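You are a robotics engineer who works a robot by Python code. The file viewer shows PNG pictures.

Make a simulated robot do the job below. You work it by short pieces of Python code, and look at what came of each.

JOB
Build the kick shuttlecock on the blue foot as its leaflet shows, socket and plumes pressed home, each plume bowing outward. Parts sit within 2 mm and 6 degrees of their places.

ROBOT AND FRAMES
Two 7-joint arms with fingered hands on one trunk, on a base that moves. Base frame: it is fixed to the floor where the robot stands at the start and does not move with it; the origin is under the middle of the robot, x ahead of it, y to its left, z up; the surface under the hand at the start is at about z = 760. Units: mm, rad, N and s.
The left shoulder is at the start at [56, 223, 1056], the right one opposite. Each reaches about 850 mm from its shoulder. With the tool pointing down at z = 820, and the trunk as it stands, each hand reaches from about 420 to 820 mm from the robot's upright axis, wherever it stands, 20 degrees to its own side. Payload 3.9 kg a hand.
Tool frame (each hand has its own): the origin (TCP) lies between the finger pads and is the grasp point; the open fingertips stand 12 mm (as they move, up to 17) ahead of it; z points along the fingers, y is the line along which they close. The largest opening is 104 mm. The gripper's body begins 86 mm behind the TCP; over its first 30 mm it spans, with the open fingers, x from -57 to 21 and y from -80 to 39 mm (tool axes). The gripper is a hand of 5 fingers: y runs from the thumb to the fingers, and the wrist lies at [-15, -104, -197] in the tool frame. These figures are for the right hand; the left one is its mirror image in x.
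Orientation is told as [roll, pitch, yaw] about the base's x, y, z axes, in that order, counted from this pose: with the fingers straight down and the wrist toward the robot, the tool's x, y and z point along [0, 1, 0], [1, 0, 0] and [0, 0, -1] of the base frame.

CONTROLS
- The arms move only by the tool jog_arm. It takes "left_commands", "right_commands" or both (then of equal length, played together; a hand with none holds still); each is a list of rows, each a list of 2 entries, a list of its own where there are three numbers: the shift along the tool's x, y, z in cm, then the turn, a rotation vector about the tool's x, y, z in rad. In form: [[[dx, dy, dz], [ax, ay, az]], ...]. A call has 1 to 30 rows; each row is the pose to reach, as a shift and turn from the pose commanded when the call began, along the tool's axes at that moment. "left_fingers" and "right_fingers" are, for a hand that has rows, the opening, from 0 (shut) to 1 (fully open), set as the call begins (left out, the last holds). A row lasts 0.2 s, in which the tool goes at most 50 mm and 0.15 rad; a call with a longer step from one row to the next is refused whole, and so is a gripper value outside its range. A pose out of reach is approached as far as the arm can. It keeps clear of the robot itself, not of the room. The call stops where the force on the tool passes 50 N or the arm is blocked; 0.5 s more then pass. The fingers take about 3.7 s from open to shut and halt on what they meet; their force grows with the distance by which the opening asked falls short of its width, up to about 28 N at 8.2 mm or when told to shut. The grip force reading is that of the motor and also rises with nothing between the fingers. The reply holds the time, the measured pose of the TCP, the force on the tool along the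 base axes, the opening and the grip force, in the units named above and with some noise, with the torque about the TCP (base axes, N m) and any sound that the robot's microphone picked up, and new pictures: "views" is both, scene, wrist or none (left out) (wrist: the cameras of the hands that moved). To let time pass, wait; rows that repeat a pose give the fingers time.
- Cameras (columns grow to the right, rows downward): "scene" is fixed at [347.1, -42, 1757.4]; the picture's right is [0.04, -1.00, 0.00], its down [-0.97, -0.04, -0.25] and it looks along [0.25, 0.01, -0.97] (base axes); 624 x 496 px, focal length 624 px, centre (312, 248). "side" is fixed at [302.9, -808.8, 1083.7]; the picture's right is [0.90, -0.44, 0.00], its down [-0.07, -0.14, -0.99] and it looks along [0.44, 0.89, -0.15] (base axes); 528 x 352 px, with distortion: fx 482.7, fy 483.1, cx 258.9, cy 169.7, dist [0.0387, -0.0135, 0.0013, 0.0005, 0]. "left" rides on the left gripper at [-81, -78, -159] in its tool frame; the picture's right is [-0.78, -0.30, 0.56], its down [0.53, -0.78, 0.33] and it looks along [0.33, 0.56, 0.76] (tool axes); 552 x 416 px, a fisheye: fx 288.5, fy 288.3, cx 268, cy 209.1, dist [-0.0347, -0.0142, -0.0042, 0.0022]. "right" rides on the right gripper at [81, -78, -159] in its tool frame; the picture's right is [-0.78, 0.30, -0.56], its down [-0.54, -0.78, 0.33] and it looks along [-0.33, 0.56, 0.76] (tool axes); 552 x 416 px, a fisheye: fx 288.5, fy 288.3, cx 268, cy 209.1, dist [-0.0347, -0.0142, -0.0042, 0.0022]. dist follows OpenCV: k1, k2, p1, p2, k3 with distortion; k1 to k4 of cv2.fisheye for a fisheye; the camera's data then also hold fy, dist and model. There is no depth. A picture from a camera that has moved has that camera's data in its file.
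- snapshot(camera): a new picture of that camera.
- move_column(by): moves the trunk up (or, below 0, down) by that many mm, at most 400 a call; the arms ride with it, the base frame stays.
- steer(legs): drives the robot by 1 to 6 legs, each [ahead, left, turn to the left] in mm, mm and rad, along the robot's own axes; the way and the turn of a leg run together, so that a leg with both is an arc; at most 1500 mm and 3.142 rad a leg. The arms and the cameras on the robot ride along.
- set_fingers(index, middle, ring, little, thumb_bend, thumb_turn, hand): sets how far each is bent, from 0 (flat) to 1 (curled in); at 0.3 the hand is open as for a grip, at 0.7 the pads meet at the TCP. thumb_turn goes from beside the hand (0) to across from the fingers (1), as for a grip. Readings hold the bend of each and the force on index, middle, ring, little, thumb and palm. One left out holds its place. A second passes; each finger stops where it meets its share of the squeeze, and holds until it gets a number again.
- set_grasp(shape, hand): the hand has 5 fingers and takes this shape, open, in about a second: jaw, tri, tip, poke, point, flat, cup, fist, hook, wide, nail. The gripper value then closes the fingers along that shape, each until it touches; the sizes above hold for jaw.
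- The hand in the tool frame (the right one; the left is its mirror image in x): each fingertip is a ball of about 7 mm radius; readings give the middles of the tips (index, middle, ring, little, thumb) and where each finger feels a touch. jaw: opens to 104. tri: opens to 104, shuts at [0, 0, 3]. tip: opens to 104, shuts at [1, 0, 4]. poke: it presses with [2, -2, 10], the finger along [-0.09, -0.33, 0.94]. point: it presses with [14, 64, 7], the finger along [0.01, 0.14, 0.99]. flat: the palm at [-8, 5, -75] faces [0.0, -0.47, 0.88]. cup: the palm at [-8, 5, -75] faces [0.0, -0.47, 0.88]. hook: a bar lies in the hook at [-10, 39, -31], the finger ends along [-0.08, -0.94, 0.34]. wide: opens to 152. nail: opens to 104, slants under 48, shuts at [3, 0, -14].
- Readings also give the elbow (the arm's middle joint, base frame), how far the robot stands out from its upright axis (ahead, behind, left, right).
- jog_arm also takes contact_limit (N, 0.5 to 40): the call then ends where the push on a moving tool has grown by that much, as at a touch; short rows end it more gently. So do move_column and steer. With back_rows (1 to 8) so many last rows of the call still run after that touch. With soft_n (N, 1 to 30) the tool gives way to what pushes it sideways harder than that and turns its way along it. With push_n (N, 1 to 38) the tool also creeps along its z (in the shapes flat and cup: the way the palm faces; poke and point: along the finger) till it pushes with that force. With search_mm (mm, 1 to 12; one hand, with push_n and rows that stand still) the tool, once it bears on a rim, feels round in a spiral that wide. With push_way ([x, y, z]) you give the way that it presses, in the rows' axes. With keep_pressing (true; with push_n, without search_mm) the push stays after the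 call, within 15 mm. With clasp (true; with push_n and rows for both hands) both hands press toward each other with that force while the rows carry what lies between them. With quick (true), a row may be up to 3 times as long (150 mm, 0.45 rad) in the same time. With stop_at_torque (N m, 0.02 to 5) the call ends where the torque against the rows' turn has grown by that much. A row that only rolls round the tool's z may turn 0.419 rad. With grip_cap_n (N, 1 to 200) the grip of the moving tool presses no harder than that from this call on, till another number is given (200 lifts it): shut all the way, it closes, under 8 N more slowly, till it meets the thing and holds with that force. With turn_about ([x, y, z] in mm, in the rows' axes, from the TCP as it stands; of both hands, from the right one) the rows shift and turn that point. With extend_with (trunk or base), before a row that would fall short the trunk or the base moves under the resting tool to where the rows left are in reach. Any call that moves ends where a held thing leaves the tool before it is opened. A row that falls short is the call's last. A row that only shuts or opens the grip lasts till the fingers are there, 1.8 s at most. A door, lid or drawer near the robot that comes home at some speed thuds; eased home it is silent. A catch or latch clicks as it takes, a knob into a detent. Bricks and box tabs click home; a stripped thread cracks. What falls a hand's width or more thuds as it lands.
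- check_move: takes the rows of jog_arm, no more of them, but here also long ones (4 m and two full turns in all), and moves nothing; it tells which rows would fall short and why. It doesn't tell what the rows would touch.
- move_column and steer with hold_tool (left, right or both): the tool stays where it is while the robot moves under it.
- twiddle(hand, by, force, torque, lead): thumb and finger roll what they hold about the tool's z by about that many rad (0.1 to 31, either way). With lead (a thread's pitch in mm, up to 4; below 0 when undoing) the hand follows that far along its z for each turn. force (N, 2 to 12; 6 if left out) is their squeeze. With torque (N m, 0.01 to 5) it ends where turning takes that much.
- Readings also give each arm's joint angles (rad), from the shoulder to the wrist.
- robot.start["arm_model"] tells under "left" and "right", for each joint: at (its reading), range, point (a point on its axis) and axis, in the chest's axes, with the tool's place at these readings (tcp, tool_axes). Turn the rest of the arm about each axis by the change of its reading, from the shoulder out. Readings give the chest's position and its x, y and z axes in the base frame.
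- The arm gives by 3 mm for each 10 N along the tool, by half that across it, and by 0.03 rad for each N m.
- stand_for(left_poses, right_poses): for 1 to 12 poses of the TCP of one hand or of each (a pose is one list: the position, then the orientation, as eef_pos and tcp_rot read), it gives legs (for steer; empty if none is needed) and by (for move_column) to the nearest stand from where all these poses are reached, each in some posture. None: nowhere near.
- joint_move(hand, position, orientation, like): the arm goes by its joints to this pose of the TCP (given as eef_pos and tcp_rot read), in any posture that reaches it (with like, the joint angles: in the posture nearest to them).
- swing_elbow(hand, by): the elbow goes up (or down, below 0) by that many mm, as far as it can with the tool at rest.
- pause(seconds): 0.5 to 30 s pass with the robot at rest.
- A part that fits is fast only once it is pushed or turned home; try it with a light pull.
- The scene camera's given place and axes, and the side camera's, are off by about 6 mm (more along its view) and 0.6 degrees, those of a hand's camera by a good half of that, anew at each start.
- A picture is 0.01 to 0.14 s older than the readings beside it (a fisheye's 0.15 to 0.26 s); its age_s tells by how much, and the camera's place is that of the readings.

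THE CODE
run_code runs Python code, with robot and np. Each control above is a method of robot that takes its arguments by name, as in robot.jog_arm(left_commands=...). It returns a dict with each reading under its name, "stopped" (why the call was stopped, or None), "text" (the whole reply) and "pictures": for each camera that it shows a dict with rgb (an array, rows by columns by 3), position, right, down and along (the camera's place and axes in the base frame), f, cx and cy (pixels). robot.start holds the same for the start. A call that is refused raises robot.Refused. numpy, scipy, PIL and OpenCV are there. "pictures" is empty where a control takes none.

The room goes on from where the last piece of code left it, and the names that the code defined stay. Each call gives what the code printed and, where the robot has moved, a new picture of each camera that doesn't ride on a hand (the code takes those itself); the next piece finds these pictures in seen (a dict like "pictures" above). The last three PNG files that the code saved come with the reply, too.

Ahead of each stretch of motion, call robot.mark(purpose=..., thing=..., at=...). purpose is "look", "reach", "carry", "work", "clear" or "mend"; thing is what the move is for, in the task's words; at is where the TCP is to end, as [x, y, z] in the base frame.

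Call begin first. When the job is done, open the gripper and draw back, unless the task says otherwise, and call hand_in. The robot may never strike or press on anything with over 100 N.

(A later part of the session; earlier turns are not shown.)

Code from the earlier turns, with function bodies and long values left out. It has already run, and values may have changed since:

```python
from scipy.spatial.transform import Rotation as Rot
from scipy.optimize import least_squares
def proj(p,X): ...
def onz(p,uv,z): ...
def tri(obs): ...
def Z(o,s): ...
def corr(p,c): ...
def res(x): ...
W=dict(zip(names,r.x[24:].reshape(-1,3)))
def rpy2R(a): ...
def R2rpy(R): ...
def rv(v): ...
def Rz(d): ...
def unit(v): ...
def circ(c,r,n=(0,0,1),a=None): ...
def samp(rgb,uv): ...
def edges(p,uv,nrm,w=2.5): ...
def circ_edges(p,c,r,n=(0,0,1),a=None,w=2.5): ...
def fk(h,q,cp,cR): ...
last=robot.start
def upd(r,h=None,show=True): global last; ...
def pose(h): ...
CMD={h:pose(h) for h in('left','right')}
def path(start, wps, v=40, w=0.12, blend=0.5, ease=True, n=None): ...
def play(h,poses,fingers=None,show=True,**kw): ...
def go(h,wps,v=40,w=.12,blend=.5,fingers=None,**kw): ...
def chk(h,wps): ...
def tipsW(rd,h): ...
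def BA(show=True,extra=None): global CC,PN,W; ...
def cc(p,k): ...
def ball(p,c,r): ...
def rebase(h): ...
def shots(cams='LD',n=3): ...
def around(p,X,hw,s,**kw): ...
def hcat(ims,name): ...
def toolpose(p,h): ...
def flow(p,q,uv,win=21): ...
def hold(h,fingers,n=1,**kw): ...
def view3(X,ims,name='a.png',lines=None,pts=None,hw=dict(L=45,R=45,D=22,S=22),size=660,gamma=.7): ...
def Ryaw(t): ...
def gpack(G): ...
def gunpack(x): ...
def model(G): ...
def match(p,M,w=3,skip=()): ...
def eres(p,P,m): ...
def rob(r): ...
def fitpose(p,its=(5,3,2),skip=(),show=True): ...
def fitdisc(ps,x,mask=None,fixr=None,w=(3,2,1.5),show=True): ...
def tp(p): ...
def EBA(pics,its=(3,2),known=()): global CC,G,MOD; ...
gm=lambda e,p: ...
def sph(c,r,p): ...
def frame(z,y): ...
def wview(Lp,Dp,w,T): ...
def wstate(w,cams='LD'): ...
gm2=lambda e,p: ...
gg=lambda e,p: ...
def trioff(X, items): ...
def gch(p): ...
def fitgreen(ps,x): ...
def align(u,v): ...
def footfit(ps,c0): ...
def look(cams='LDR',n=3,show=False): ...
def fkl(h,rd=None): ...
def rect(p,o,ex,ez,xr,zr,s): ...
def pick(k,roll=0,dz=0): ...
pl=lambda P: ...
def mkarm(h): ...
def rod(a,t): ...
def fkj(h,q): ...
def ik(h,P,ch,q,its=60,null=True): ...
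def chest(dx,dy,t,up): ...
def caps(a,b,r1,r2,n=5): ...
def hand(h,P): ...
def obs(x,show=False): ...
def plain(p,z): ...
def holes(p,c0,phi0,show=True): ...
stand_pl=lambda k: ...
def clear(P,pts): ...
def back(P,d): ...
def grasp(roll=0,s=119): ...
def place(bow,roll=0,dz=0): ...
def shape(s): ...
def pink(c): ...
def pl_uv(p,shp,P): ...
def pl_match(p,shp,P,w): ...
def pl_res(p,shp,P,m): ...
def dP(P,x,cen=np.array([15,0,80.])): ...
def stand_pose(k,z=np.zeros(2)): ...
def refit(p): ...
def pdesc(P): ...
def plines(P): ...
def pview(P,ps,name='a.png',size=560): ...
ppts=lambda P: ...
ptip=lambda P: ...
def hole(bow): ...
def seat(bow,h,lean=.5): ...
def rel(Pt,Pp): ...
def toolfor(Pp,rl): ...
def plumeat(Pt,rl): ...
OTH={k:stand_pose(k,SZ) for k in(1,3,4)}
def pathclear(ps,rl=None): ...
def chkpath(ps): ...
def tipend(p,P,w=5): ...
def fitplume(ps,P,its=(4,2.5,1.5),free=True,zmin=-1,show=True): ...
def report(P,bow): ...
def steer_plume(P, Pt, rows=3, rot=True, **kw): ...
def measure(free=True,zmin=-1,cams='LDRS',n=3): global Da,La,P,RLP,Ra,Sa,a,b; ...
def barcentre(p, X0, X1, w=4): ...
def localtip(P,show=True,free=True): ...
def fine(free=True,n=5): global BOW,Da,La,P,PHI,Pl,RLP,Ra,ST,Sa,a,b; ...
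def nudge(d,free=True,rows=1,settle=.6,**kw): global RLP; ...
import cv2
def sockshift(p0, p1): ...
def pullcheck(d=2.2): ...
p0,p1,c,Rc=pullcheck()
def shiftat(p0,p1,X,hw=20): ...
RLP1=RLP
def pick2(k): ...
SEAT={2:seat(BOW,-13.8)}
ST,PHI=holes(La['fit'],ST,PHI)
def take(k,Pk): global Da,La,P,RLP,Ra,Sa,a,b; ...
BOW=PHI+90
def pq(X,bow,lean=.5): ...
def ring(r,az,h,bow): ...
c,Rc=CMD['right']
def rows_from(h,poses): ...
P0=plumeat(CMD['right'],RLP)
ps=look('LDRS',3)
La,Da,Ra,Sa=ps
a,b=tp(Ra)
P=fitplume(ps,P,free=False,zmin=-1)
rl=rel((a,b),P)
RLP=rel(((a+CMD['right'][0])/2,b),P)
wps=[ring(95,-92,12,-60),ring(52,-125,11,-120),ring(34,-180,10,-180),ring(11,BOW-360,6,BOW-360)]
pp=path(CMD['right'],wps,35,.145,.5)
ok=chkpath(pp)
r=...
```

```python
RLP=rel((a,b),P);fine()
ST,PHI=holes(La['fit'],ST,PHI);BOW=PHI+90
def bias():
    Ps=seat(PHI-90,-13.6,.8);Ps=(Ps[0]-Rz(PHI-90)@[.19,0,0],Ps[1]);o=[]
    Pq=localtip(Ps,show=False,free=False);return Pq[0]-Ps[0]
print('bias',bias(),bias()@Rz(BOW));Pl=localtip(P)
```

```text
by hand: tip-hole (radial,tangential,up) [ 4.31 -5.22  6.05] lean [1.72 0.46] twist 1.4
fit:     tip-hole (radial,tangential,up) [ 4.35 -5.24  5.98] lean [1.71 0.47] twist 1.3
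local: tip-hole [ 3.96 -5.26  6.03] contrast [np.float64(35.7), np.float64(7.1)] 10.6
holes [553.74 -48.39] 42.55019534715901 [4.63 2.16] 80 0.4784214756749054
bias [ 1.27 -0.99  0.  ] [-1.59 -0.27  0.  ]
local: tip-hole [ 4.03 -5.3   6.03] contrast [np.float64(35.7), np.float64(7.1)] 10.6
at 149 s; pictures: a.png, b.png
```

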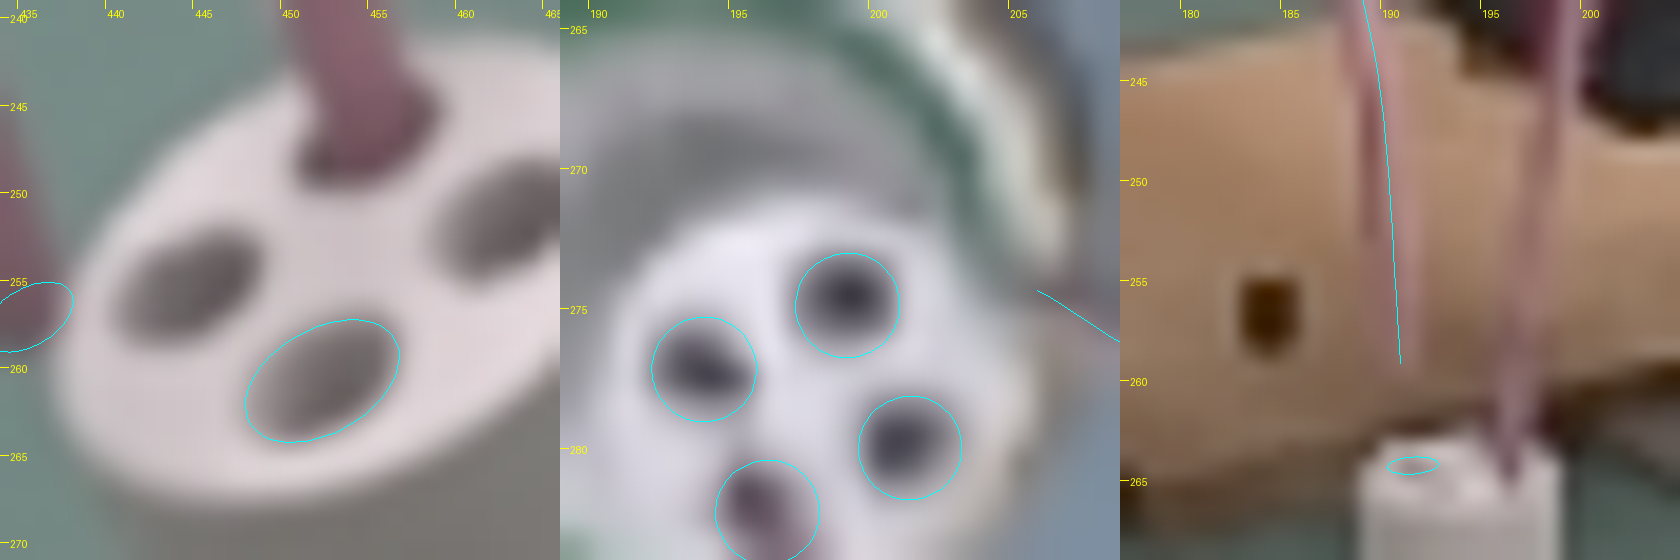

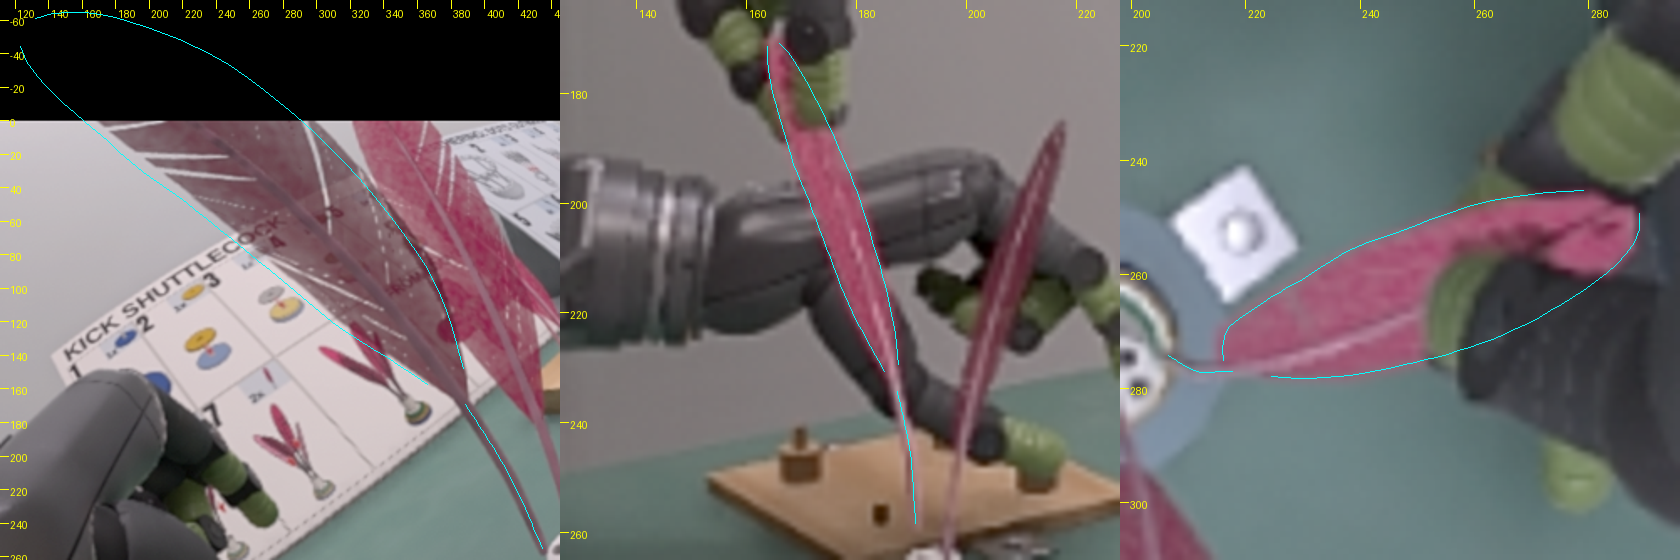

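```python
def over(h=.7,rows=3):
    global RLP
    RLP=rel((a,b),Pl);CMD['right']=(a,CMD['right'][1])
    r=steer_plume(Pl,seat(BOW,h),rows=rows,show=False);print(r['stopped'],r['right_ft_force'])
    r2=robot.pause(seconds=.5);upd(r2,'right',False);print(r2['right_ft_force']);fine()
over()
```

```text
None [-0.5, 0.8, 0.3]
[-0.8, -0.9, -0.3]
by hand: tip-hole (radial,tangential,up) [-0.32  1.22  0.81] lean [ 0.59 -0.16] twist -0.1
fit:     tip-hole (radial,tangential,up) [0.74 0.71 1.72] lean [-0.05  0.67] twist -0.5
local: tip-hole [-0.06  1.24  1.4 ] contrast [np.float64(12.1), np.float64(6.8)] 5.3
at 150 s; pictures: scene, side, a.png, b.png
```

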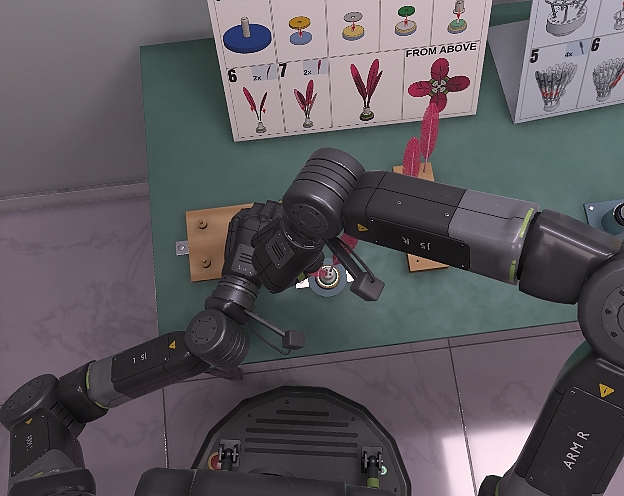

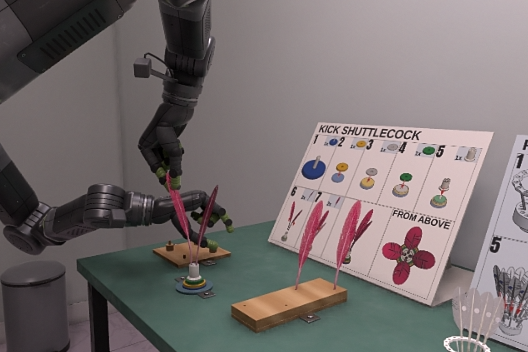

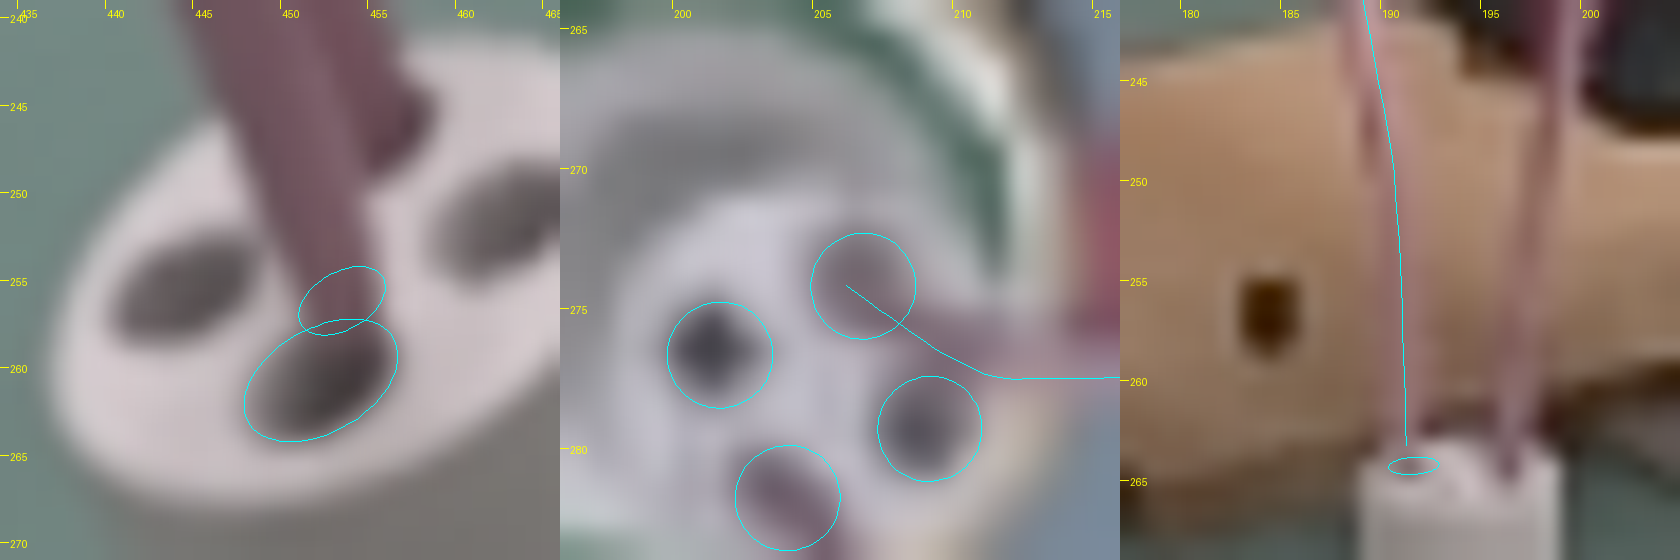

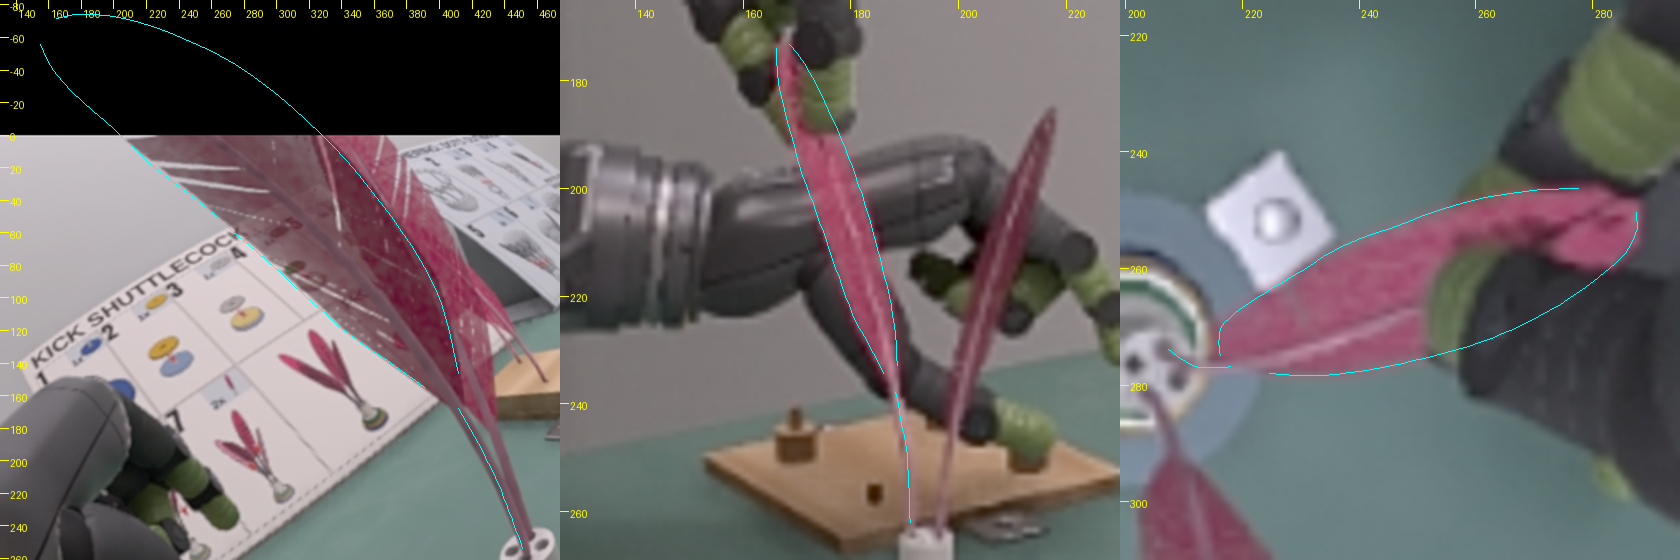

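```python
def localtip(P,show=True,free=True,lr=None):
    t0=ptip(P);ax=P[1][:,2];z0=max(3,ST[2]+4-t0[2]);lr=lr or LR
    B=[(La['fit'],barcentre(La['fit'],t0+(z0+lr[0])*ax,t0+(z0+lr[1])*ax),.15),(Da['fit'],barcentre(Da['fit'],t0+(z0+2)*ax,t0+(z0+13)*ax,1.5),.15)]
    e,d,g=tipend(La['fit'],P)
    f=lambda x:np.r_[[(proj(p,bb[0]+x)[0]-bb[1])@bb[2]/s for p,bb,s in B],((proj(La['fit'],t0+x)[0]-e)@d/.4) if free else x[2]]
    x=least_squares(f,np.zeros(3)).x
    if show:print('local: tip-hole',(t0+x-hole(BOW))@Rz(BOW),'contrast',[round(float(bb[3]),1) for _,bb,_ in B],round(g,1))
    return P[0]+x,P[1]
LR=(-1.2,.5);Pl=localtip(Pl)
r=nudge([-.05,-1.3,-.9])
```

```text
local: tip-hole [-0.23  1.37  1.01] contrast [12.1, 6.6] 5.8
stopped None F [-0.8, 1.2, -0.4] heard None
after pause F [-0.5, 0.1, -0.7] heard None
fk moved [-0.95 -1.73 -0.8 ] [2.398, 0.279, -2.072, 1.778, -0.667, 1.054, 2.091]
by hand: tip-hole (radial,tangential,up) [-0.32  0.   -0.08] lean [-0.03  0.7 ] twist -0.4
fit:     tip-hole (radial,tangential,up) [ 0.36 -0.41 -0.  ] lean [0.26 0.24] twist -0.2
local: tip-hole [ 0.07 -0.06  0.1 ] contrast [12.9, 5.0] 6.4
at 152 s; pictures: scene, side, a.png, b.png
```

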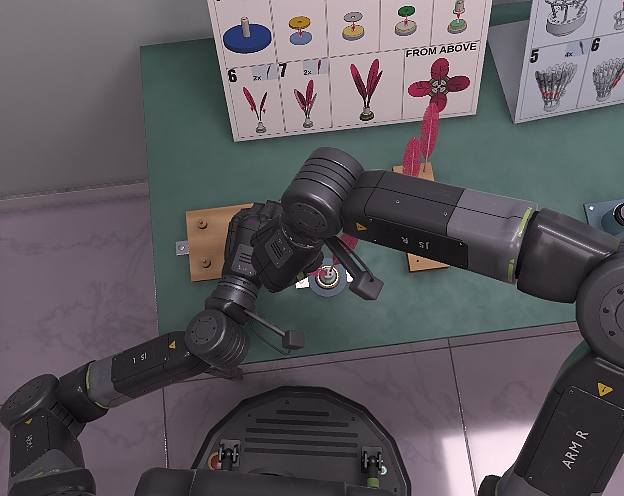

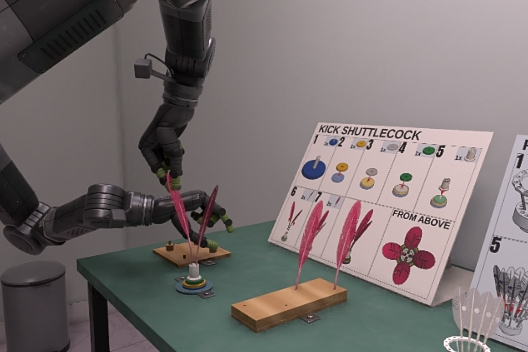

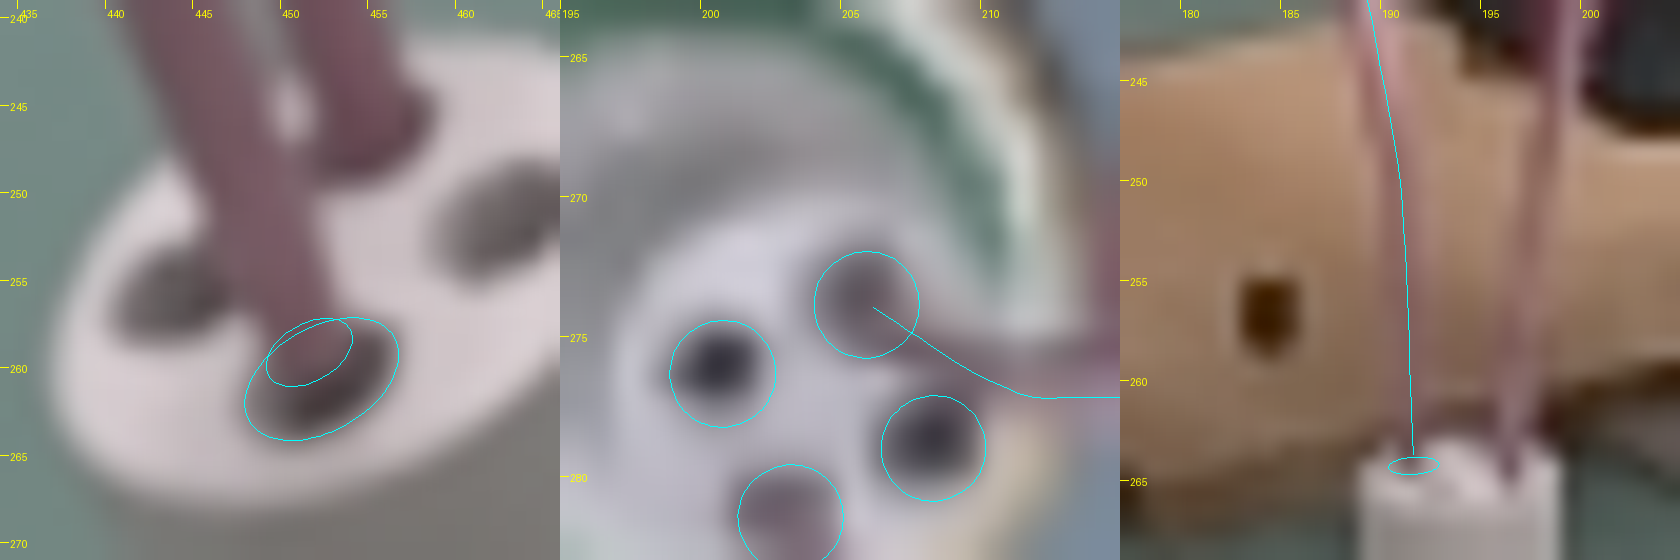

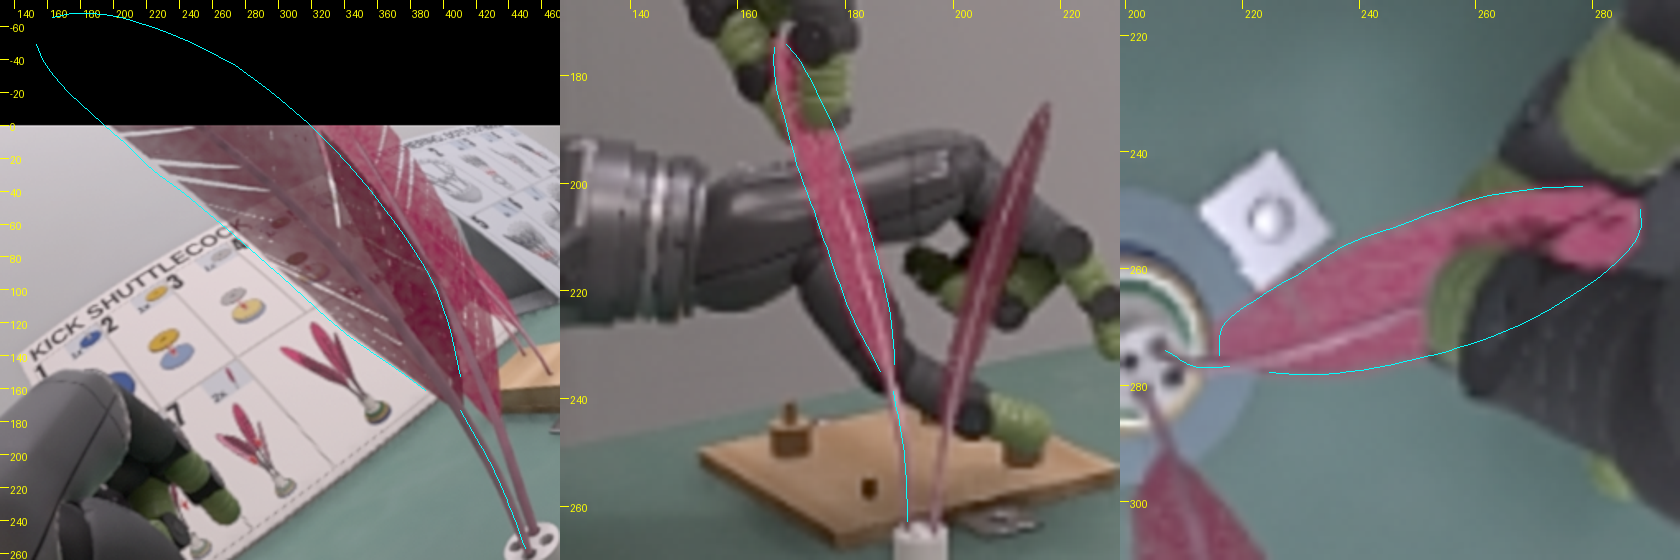

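```python
robot.mark(purpose='work',thing='plume',at=[float(x) for x in CMD['right'][0]+[0,0,-15]])
r=nudge([0,.05,-17.5],free=False,rows=16,contact_limit=4,settle=0)
print(r['right_eef_pos'],r['right_ft_force'],r['right_ft_torque'],r['right_finger forces'])
```

```text
stopped stopped in row 16 (right hand): the force on the tool changed by as much as was asked; the commanded pose now lies on the row's line, as far along as the tool got F [-1.1, 0.4, 2.6] heard snap
fk moved [  0.99  -0.42 -13.81] [2.377, 0.272, -2.086, 1.789, -0.686, 1.023, 2.094]
by hand: tip-hole (radial,tangential,up) [  0.63  -0.44 -13.52] lean [0.18 0.17] twist -0.2
fit:     tip-hole (radial,tangential,up) [  0.87  -0.2  -14.04] lean [0.12 0.16] twist -1.3
local: tip-hole [  0.72   0.05 -14.04] contrast [12.1, 6.9] 1.0
[528.3, -17.3, 923.7] [-1.1, 0.4, 2.6] [-0.01, -0.01, -0.04] [6.7, 0.1, 0.0, 0.1, 6.8, 0.0]
at 155 s; pictures: scene, side, a.png, b.png
```

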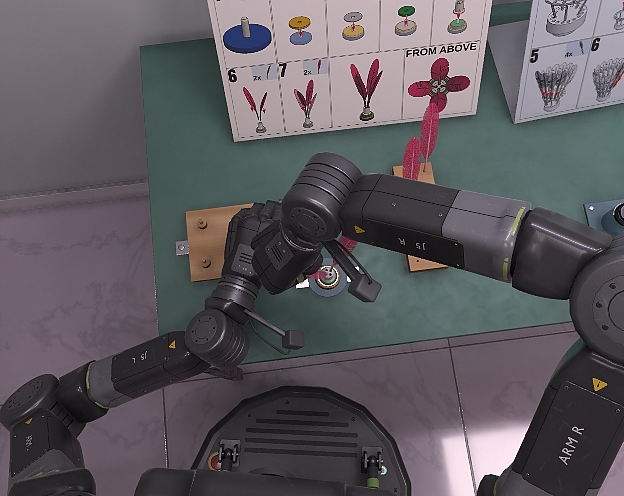

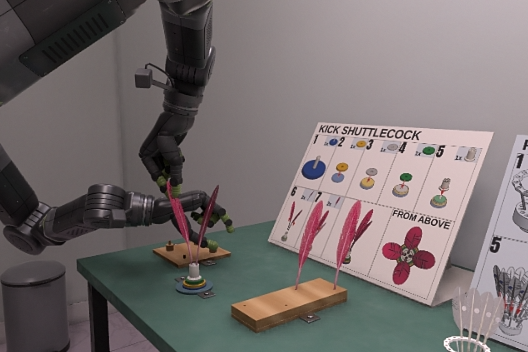

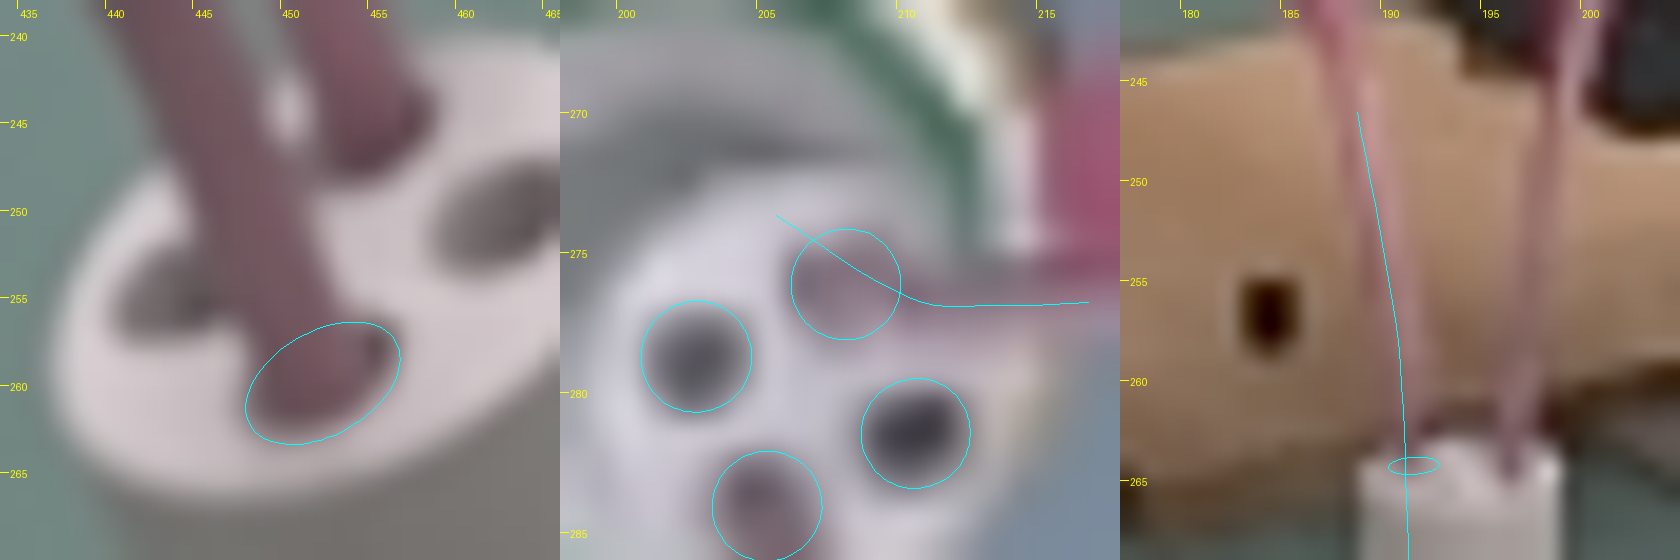

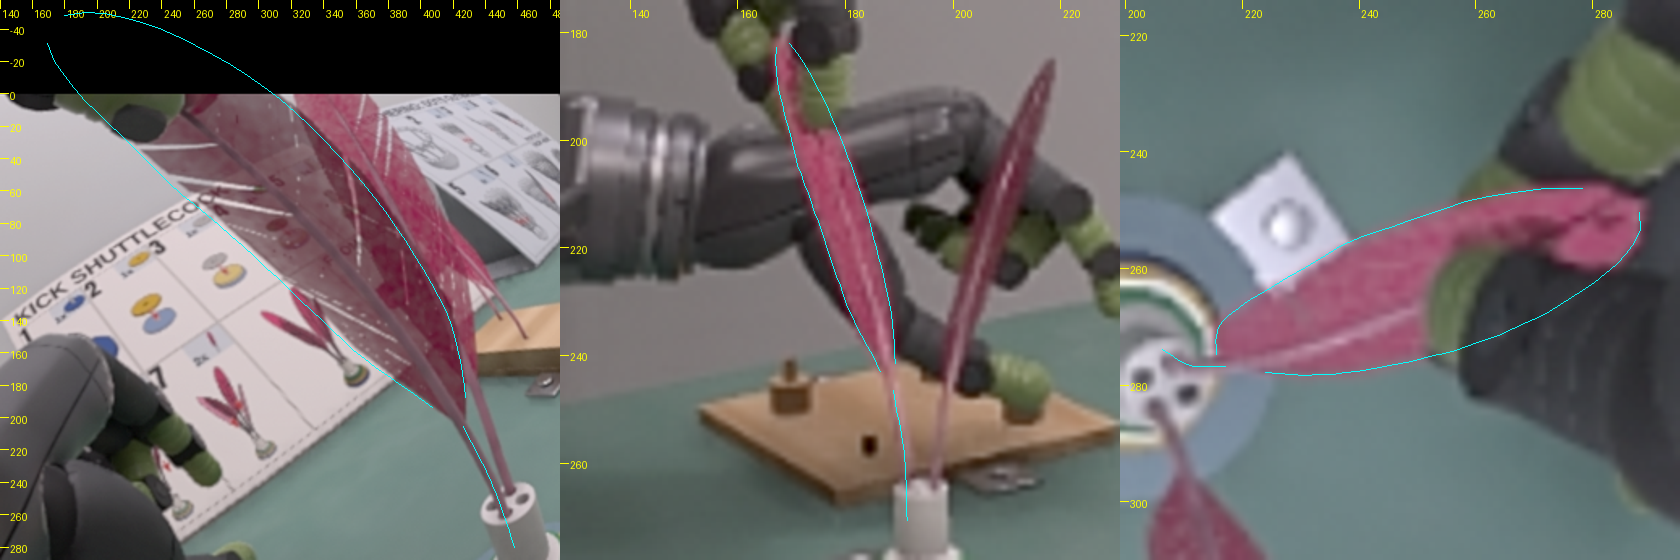

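```python
def finish(k):
    global p0,p1
    CMD['right']=(a,b)
    p0,p1,c,Rc=pullcheck(3.3)
    hcat([around(p['fit'],ST+[0,0,0],80,5,grid=10,gamma=.7) for p in (p0,p1)],'a.png')
    if sockshift(p0,p1)[0]>.6:
        r=play('right',[(c+[0,0,1.8],Rc),(c+[0,0,.5],Rc)],show=False);print(r['right_ft_force'])
        robot.mark(purpose='clear',thing='plume',at=[float(x) for x in back(CMD['right'],58)[0]])
        r=hold('right',.18,1,show=False);print(r['right_grip_width'],r['right_ft_force'],r['clock'],r.get('heard'),r['stopped'])
        SEAT[k]=OTH[k]=seat(BOW,-13.8);return True
    return False
ok=finish(1)
if ok:
    c,Rc=CMD['right'];B=back((c,Rc),58);E=back(pick2(4),84)
    sl=lambda t:Rz(238*t)@Rc
    wps=[B]+[(B[0]*(1-t)+E[0]*t+[0,0,8],sl(t)) for t in (.33,.66)]+[E,back(pick2(4),36)]
    pp=path((c,Rc),wps,[24,40,40,40,24],.145,.45)
    sv=CMD['right'];CMD['right']=pp[2];pathclear(pp[3:-2]);CMD['right']=sv
    ok=chkpath(pp);print(len(pp))
    # clearance from the leaflet
    A,Bq,Cq=W['lfBL'],W['lfBR'],W['lfTL'];n=unit(np.cross(Bq-A,Cq-A));n*=-np.sign(n[0])
    print('leaflet',min((((hand('right',q)[0]-A)@n)-hand('right',q)[1]).min() for q in pp+[pick2(4)]))
```

```text
pull: F [-0.3, 0.5, 0.2] heard None socket moved (up, side) (np.float64(0.3450249362988059), np.float64(1.1905699144945963))
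at 156 s; pictures: scene, side, a.png
```

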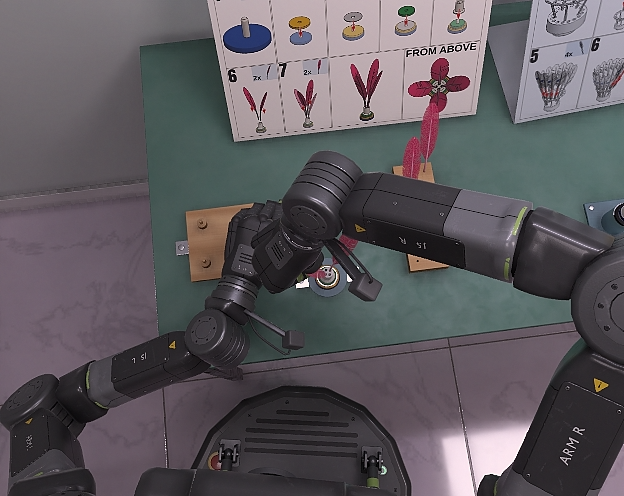

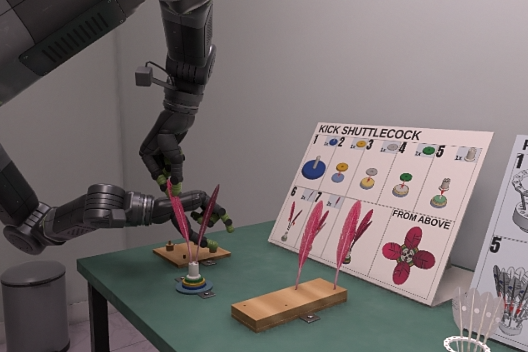

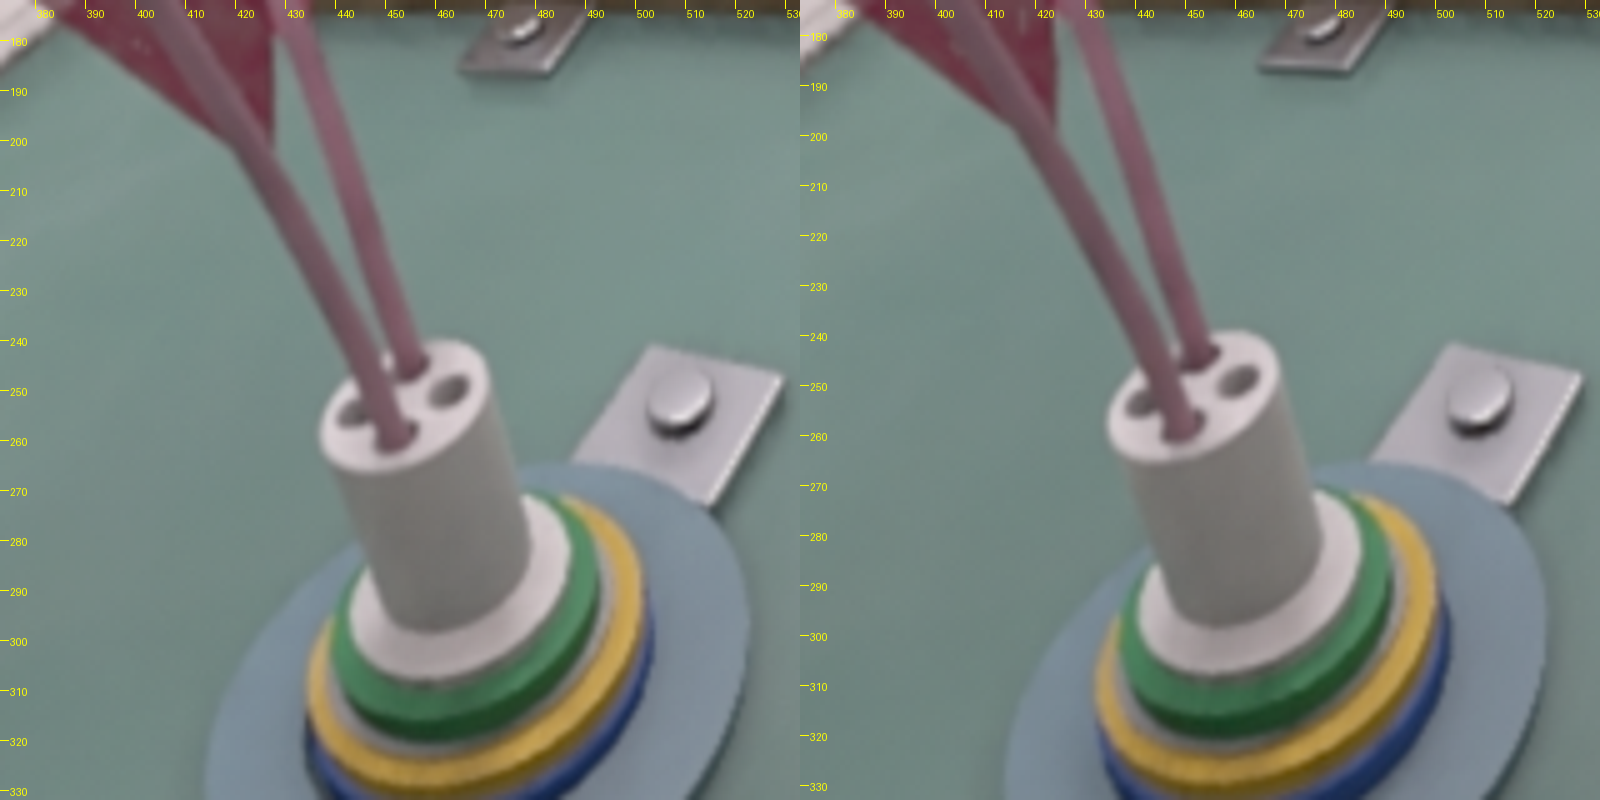

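```python
old=[La,Da,Ra,Sa];ps=look('LDR',5)+look('S',2)
print('hand moved',tp(ps[2])[0]-a, 'joint',last['right_joint angles'],last['right_eef_pos'])
for nm,P_,bw in (('first',SEAT[2],PHI-90),('second',P,BOW)):
    A_=fitplume(old,P_,free=False,zmin=17,show=False);B_=fitplume(ps,P_,free=False,zmin=17,show=False)
    print(nm,ptip(B_)-ptip(A_));report(A_,bw);report(B_,bw)
holes(ps[0]['fit'],ST,PHI)
hcat([around(p['fit'],ST+[0,0,50],56,7,grid=10,gamma=.7) for p in (Da,ps[1])],'a.png')
d=np.clip(128+3*(np.float32(ps[0]['rgb'])-La['rgb']),0,255).astype(np.uint8)
d2=np.clip(128+3*(np.float32(ps[1]['rgb'])-Da['rgb']),0,255).astype(np.uint8)
from PIL import Image
Image.fromarray(np.hstack([cv2.resize(d[:360,200:552],None,fx=2.5,fy=2.5),cv2.resize(d2[150:300,130:260],None,fx=6,fy=6)])).save('b.png')
```

```text
hand moved [ 0.68 -0.41  2.74] joint [2.381, 0.274, -2.084, 1.785, -0.682, 1.03, 2.093] [528.0, -18.6, 926.2]
first [-0.59  1.09  1.92]
tip-hole (radial,tangential,up) [  0.59  -0.42 -12.49] lean [1.2  0.72] twist -3.0
tip-hole (radial,tangential,up) [ -0.62  -0.12 -10.57] lean [2.08 0.75] twist -3.5
second [-0.36  0.83  1.53]
tip-hole (radial,tangential,up) [  1.    -0.25 -13.86] lean [0.04 0.25] twist -1.3
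tip-hole (radial,tangential,up) [  1.86  -0.54 -12.33] lean [-0.4   0.08] twist -1.5
holes [556.61 -49.08] 41.96464585487411 [4.85 1.85] 29 1.2398135769215057
at 156 s; pictures: a.png, b.png
```

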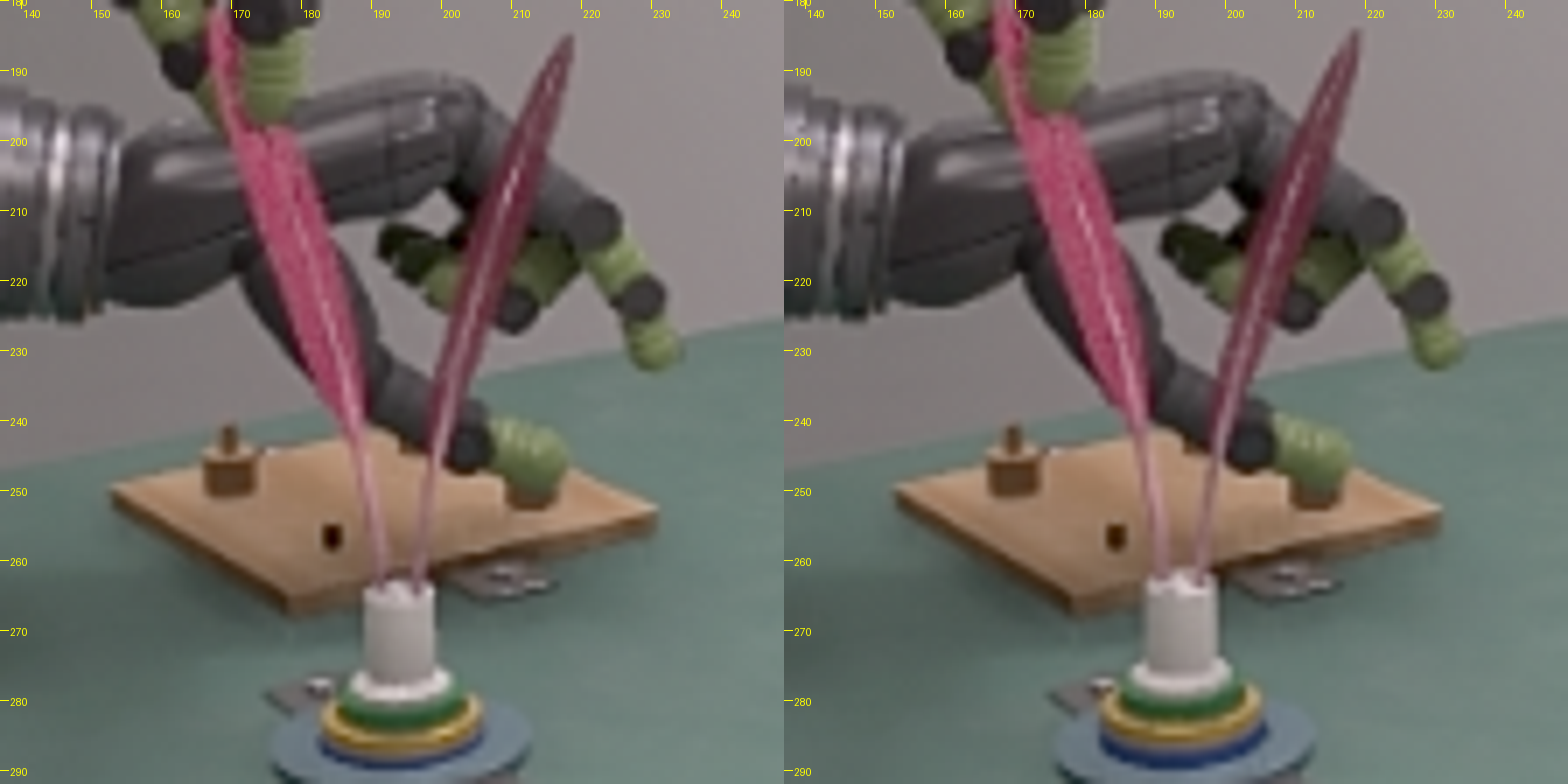

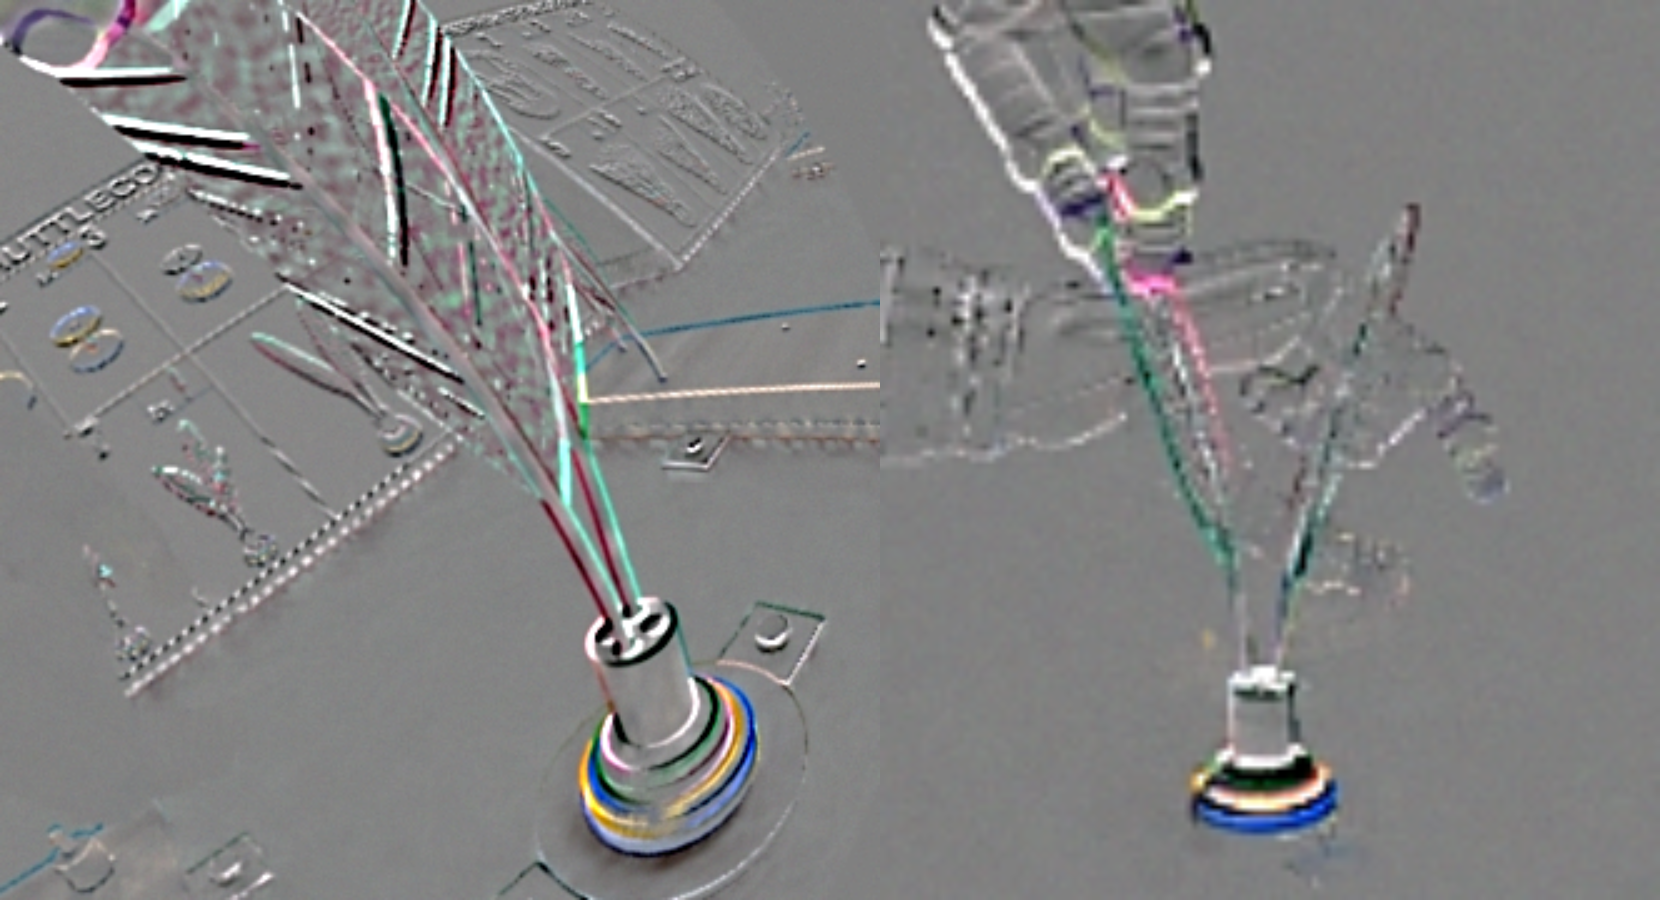

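```python
def dshift(pa,pb):
    X=ST+[0,0,-20];u=proj(pa['fit'],X)[0];x0,y0=int(u[0])-10,int(u[1])-10
    A,B=[cv2.cvtColor(np.float32(p['rgb'][y0:y0+20,x0:x0+21]),cv2.COLOR_RGB2GRAY) for p in (pa,pb)]
    M=np.eye(2,3,dtype=np.float32);_,M=cv2.findTransformECC(A,B,M,cv2.MOTION_TRANSLATION,(3,100,1e-5),None,1)
    return -M[1,2]*1.75,M[0,2]*1.72
print('lifted (up, right)',dshift(Da,ps[1]))
c,Rc=CMD['right'];c=c+[0,0,-3.3]
r=play('right',[(c+[.15,-.25,2.3],Rc),(c+[.3,-.5,1.3],Rc),(c+[.3,-.5,.3],Rc),(c+[.3,-.5,.3],Rc)],show=False,contact_limit=3);print(r['stopped'],r['right_ft_force'])
ps=look('LD',3);s=dshift(Da,ps[1]);print('now',s,sockshift(La,ps[0]))
hcat([around(p['fit'],ST+[0,0,-10],70,5,grid=10,gamma=.7) for p in (La,ps[0])],'a.png')
if s[0]<.7:
    robot.mark(purpose='clear',thing='plume',at=[float(x) for x in back(CMD['right'],58)[0]])
    r=hold('right',.18,1,show=False);print(r['right_grip_width'],r['right_ft_force'],r['clock'],r.get('heard'),r['stopped'])
    SEAT[1]=OTH[1]=seat(BOW,-13.8)
    c,Rc=CMD['right'];B=back((c,Rc),58);E=back(pick2(4),84)
    sl=lambda t:Rz(238*t)@Rc
    wps=[B]+[(B[0]*(1-t)+E[0]*t+[0,0,8],sl(t)) for t in (.33,.66)]+[E,back(pick2(4),36)]
    pp=path((c,Rc),wps,[24,40,40,40,24],.145,.45)
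    sv=CMD['right'];CMD['right']=pp[2];pathclear(pp[3:-2]);CMD['right']=sv
    ok=chkpath(pp);print(len(pp))
    A,Bq,Cq=W['lfBL'],W['lfBR'],W['lfTL'];n=unit(np.cross(Bq-A,Cq-A));n*=-np.sign(n[0])
    lfclear=lambda pp,A=A,n=n:min((((hand('right',q)[0]-A)@n)-hand('right',q)[1]).min() for q in pp)
    print('leaflet',lfclear(pp+[pick2(4)]))
```

```text
lifted (up, right) (np.float32(2.4337258), np.float32(-0.9604877))
None [-0.8, 1.1, 1.4]
now (np.float32(0.5530054), np.float32(-0.86231613)) (np.float64(-1.0139832580902248), np.float64(1.0937101688547235))
19.8 [1.0, 0.0, -0.8] 159.1 None None
rows 30 min hand-plumes, hand-left, plume-plumes, plume-left, lowest [16.51 75.73] at [0 0]
every row is in reach
35
leaflet 77.82452301205134
at 159 s; pictures: scene, side, a.png
```

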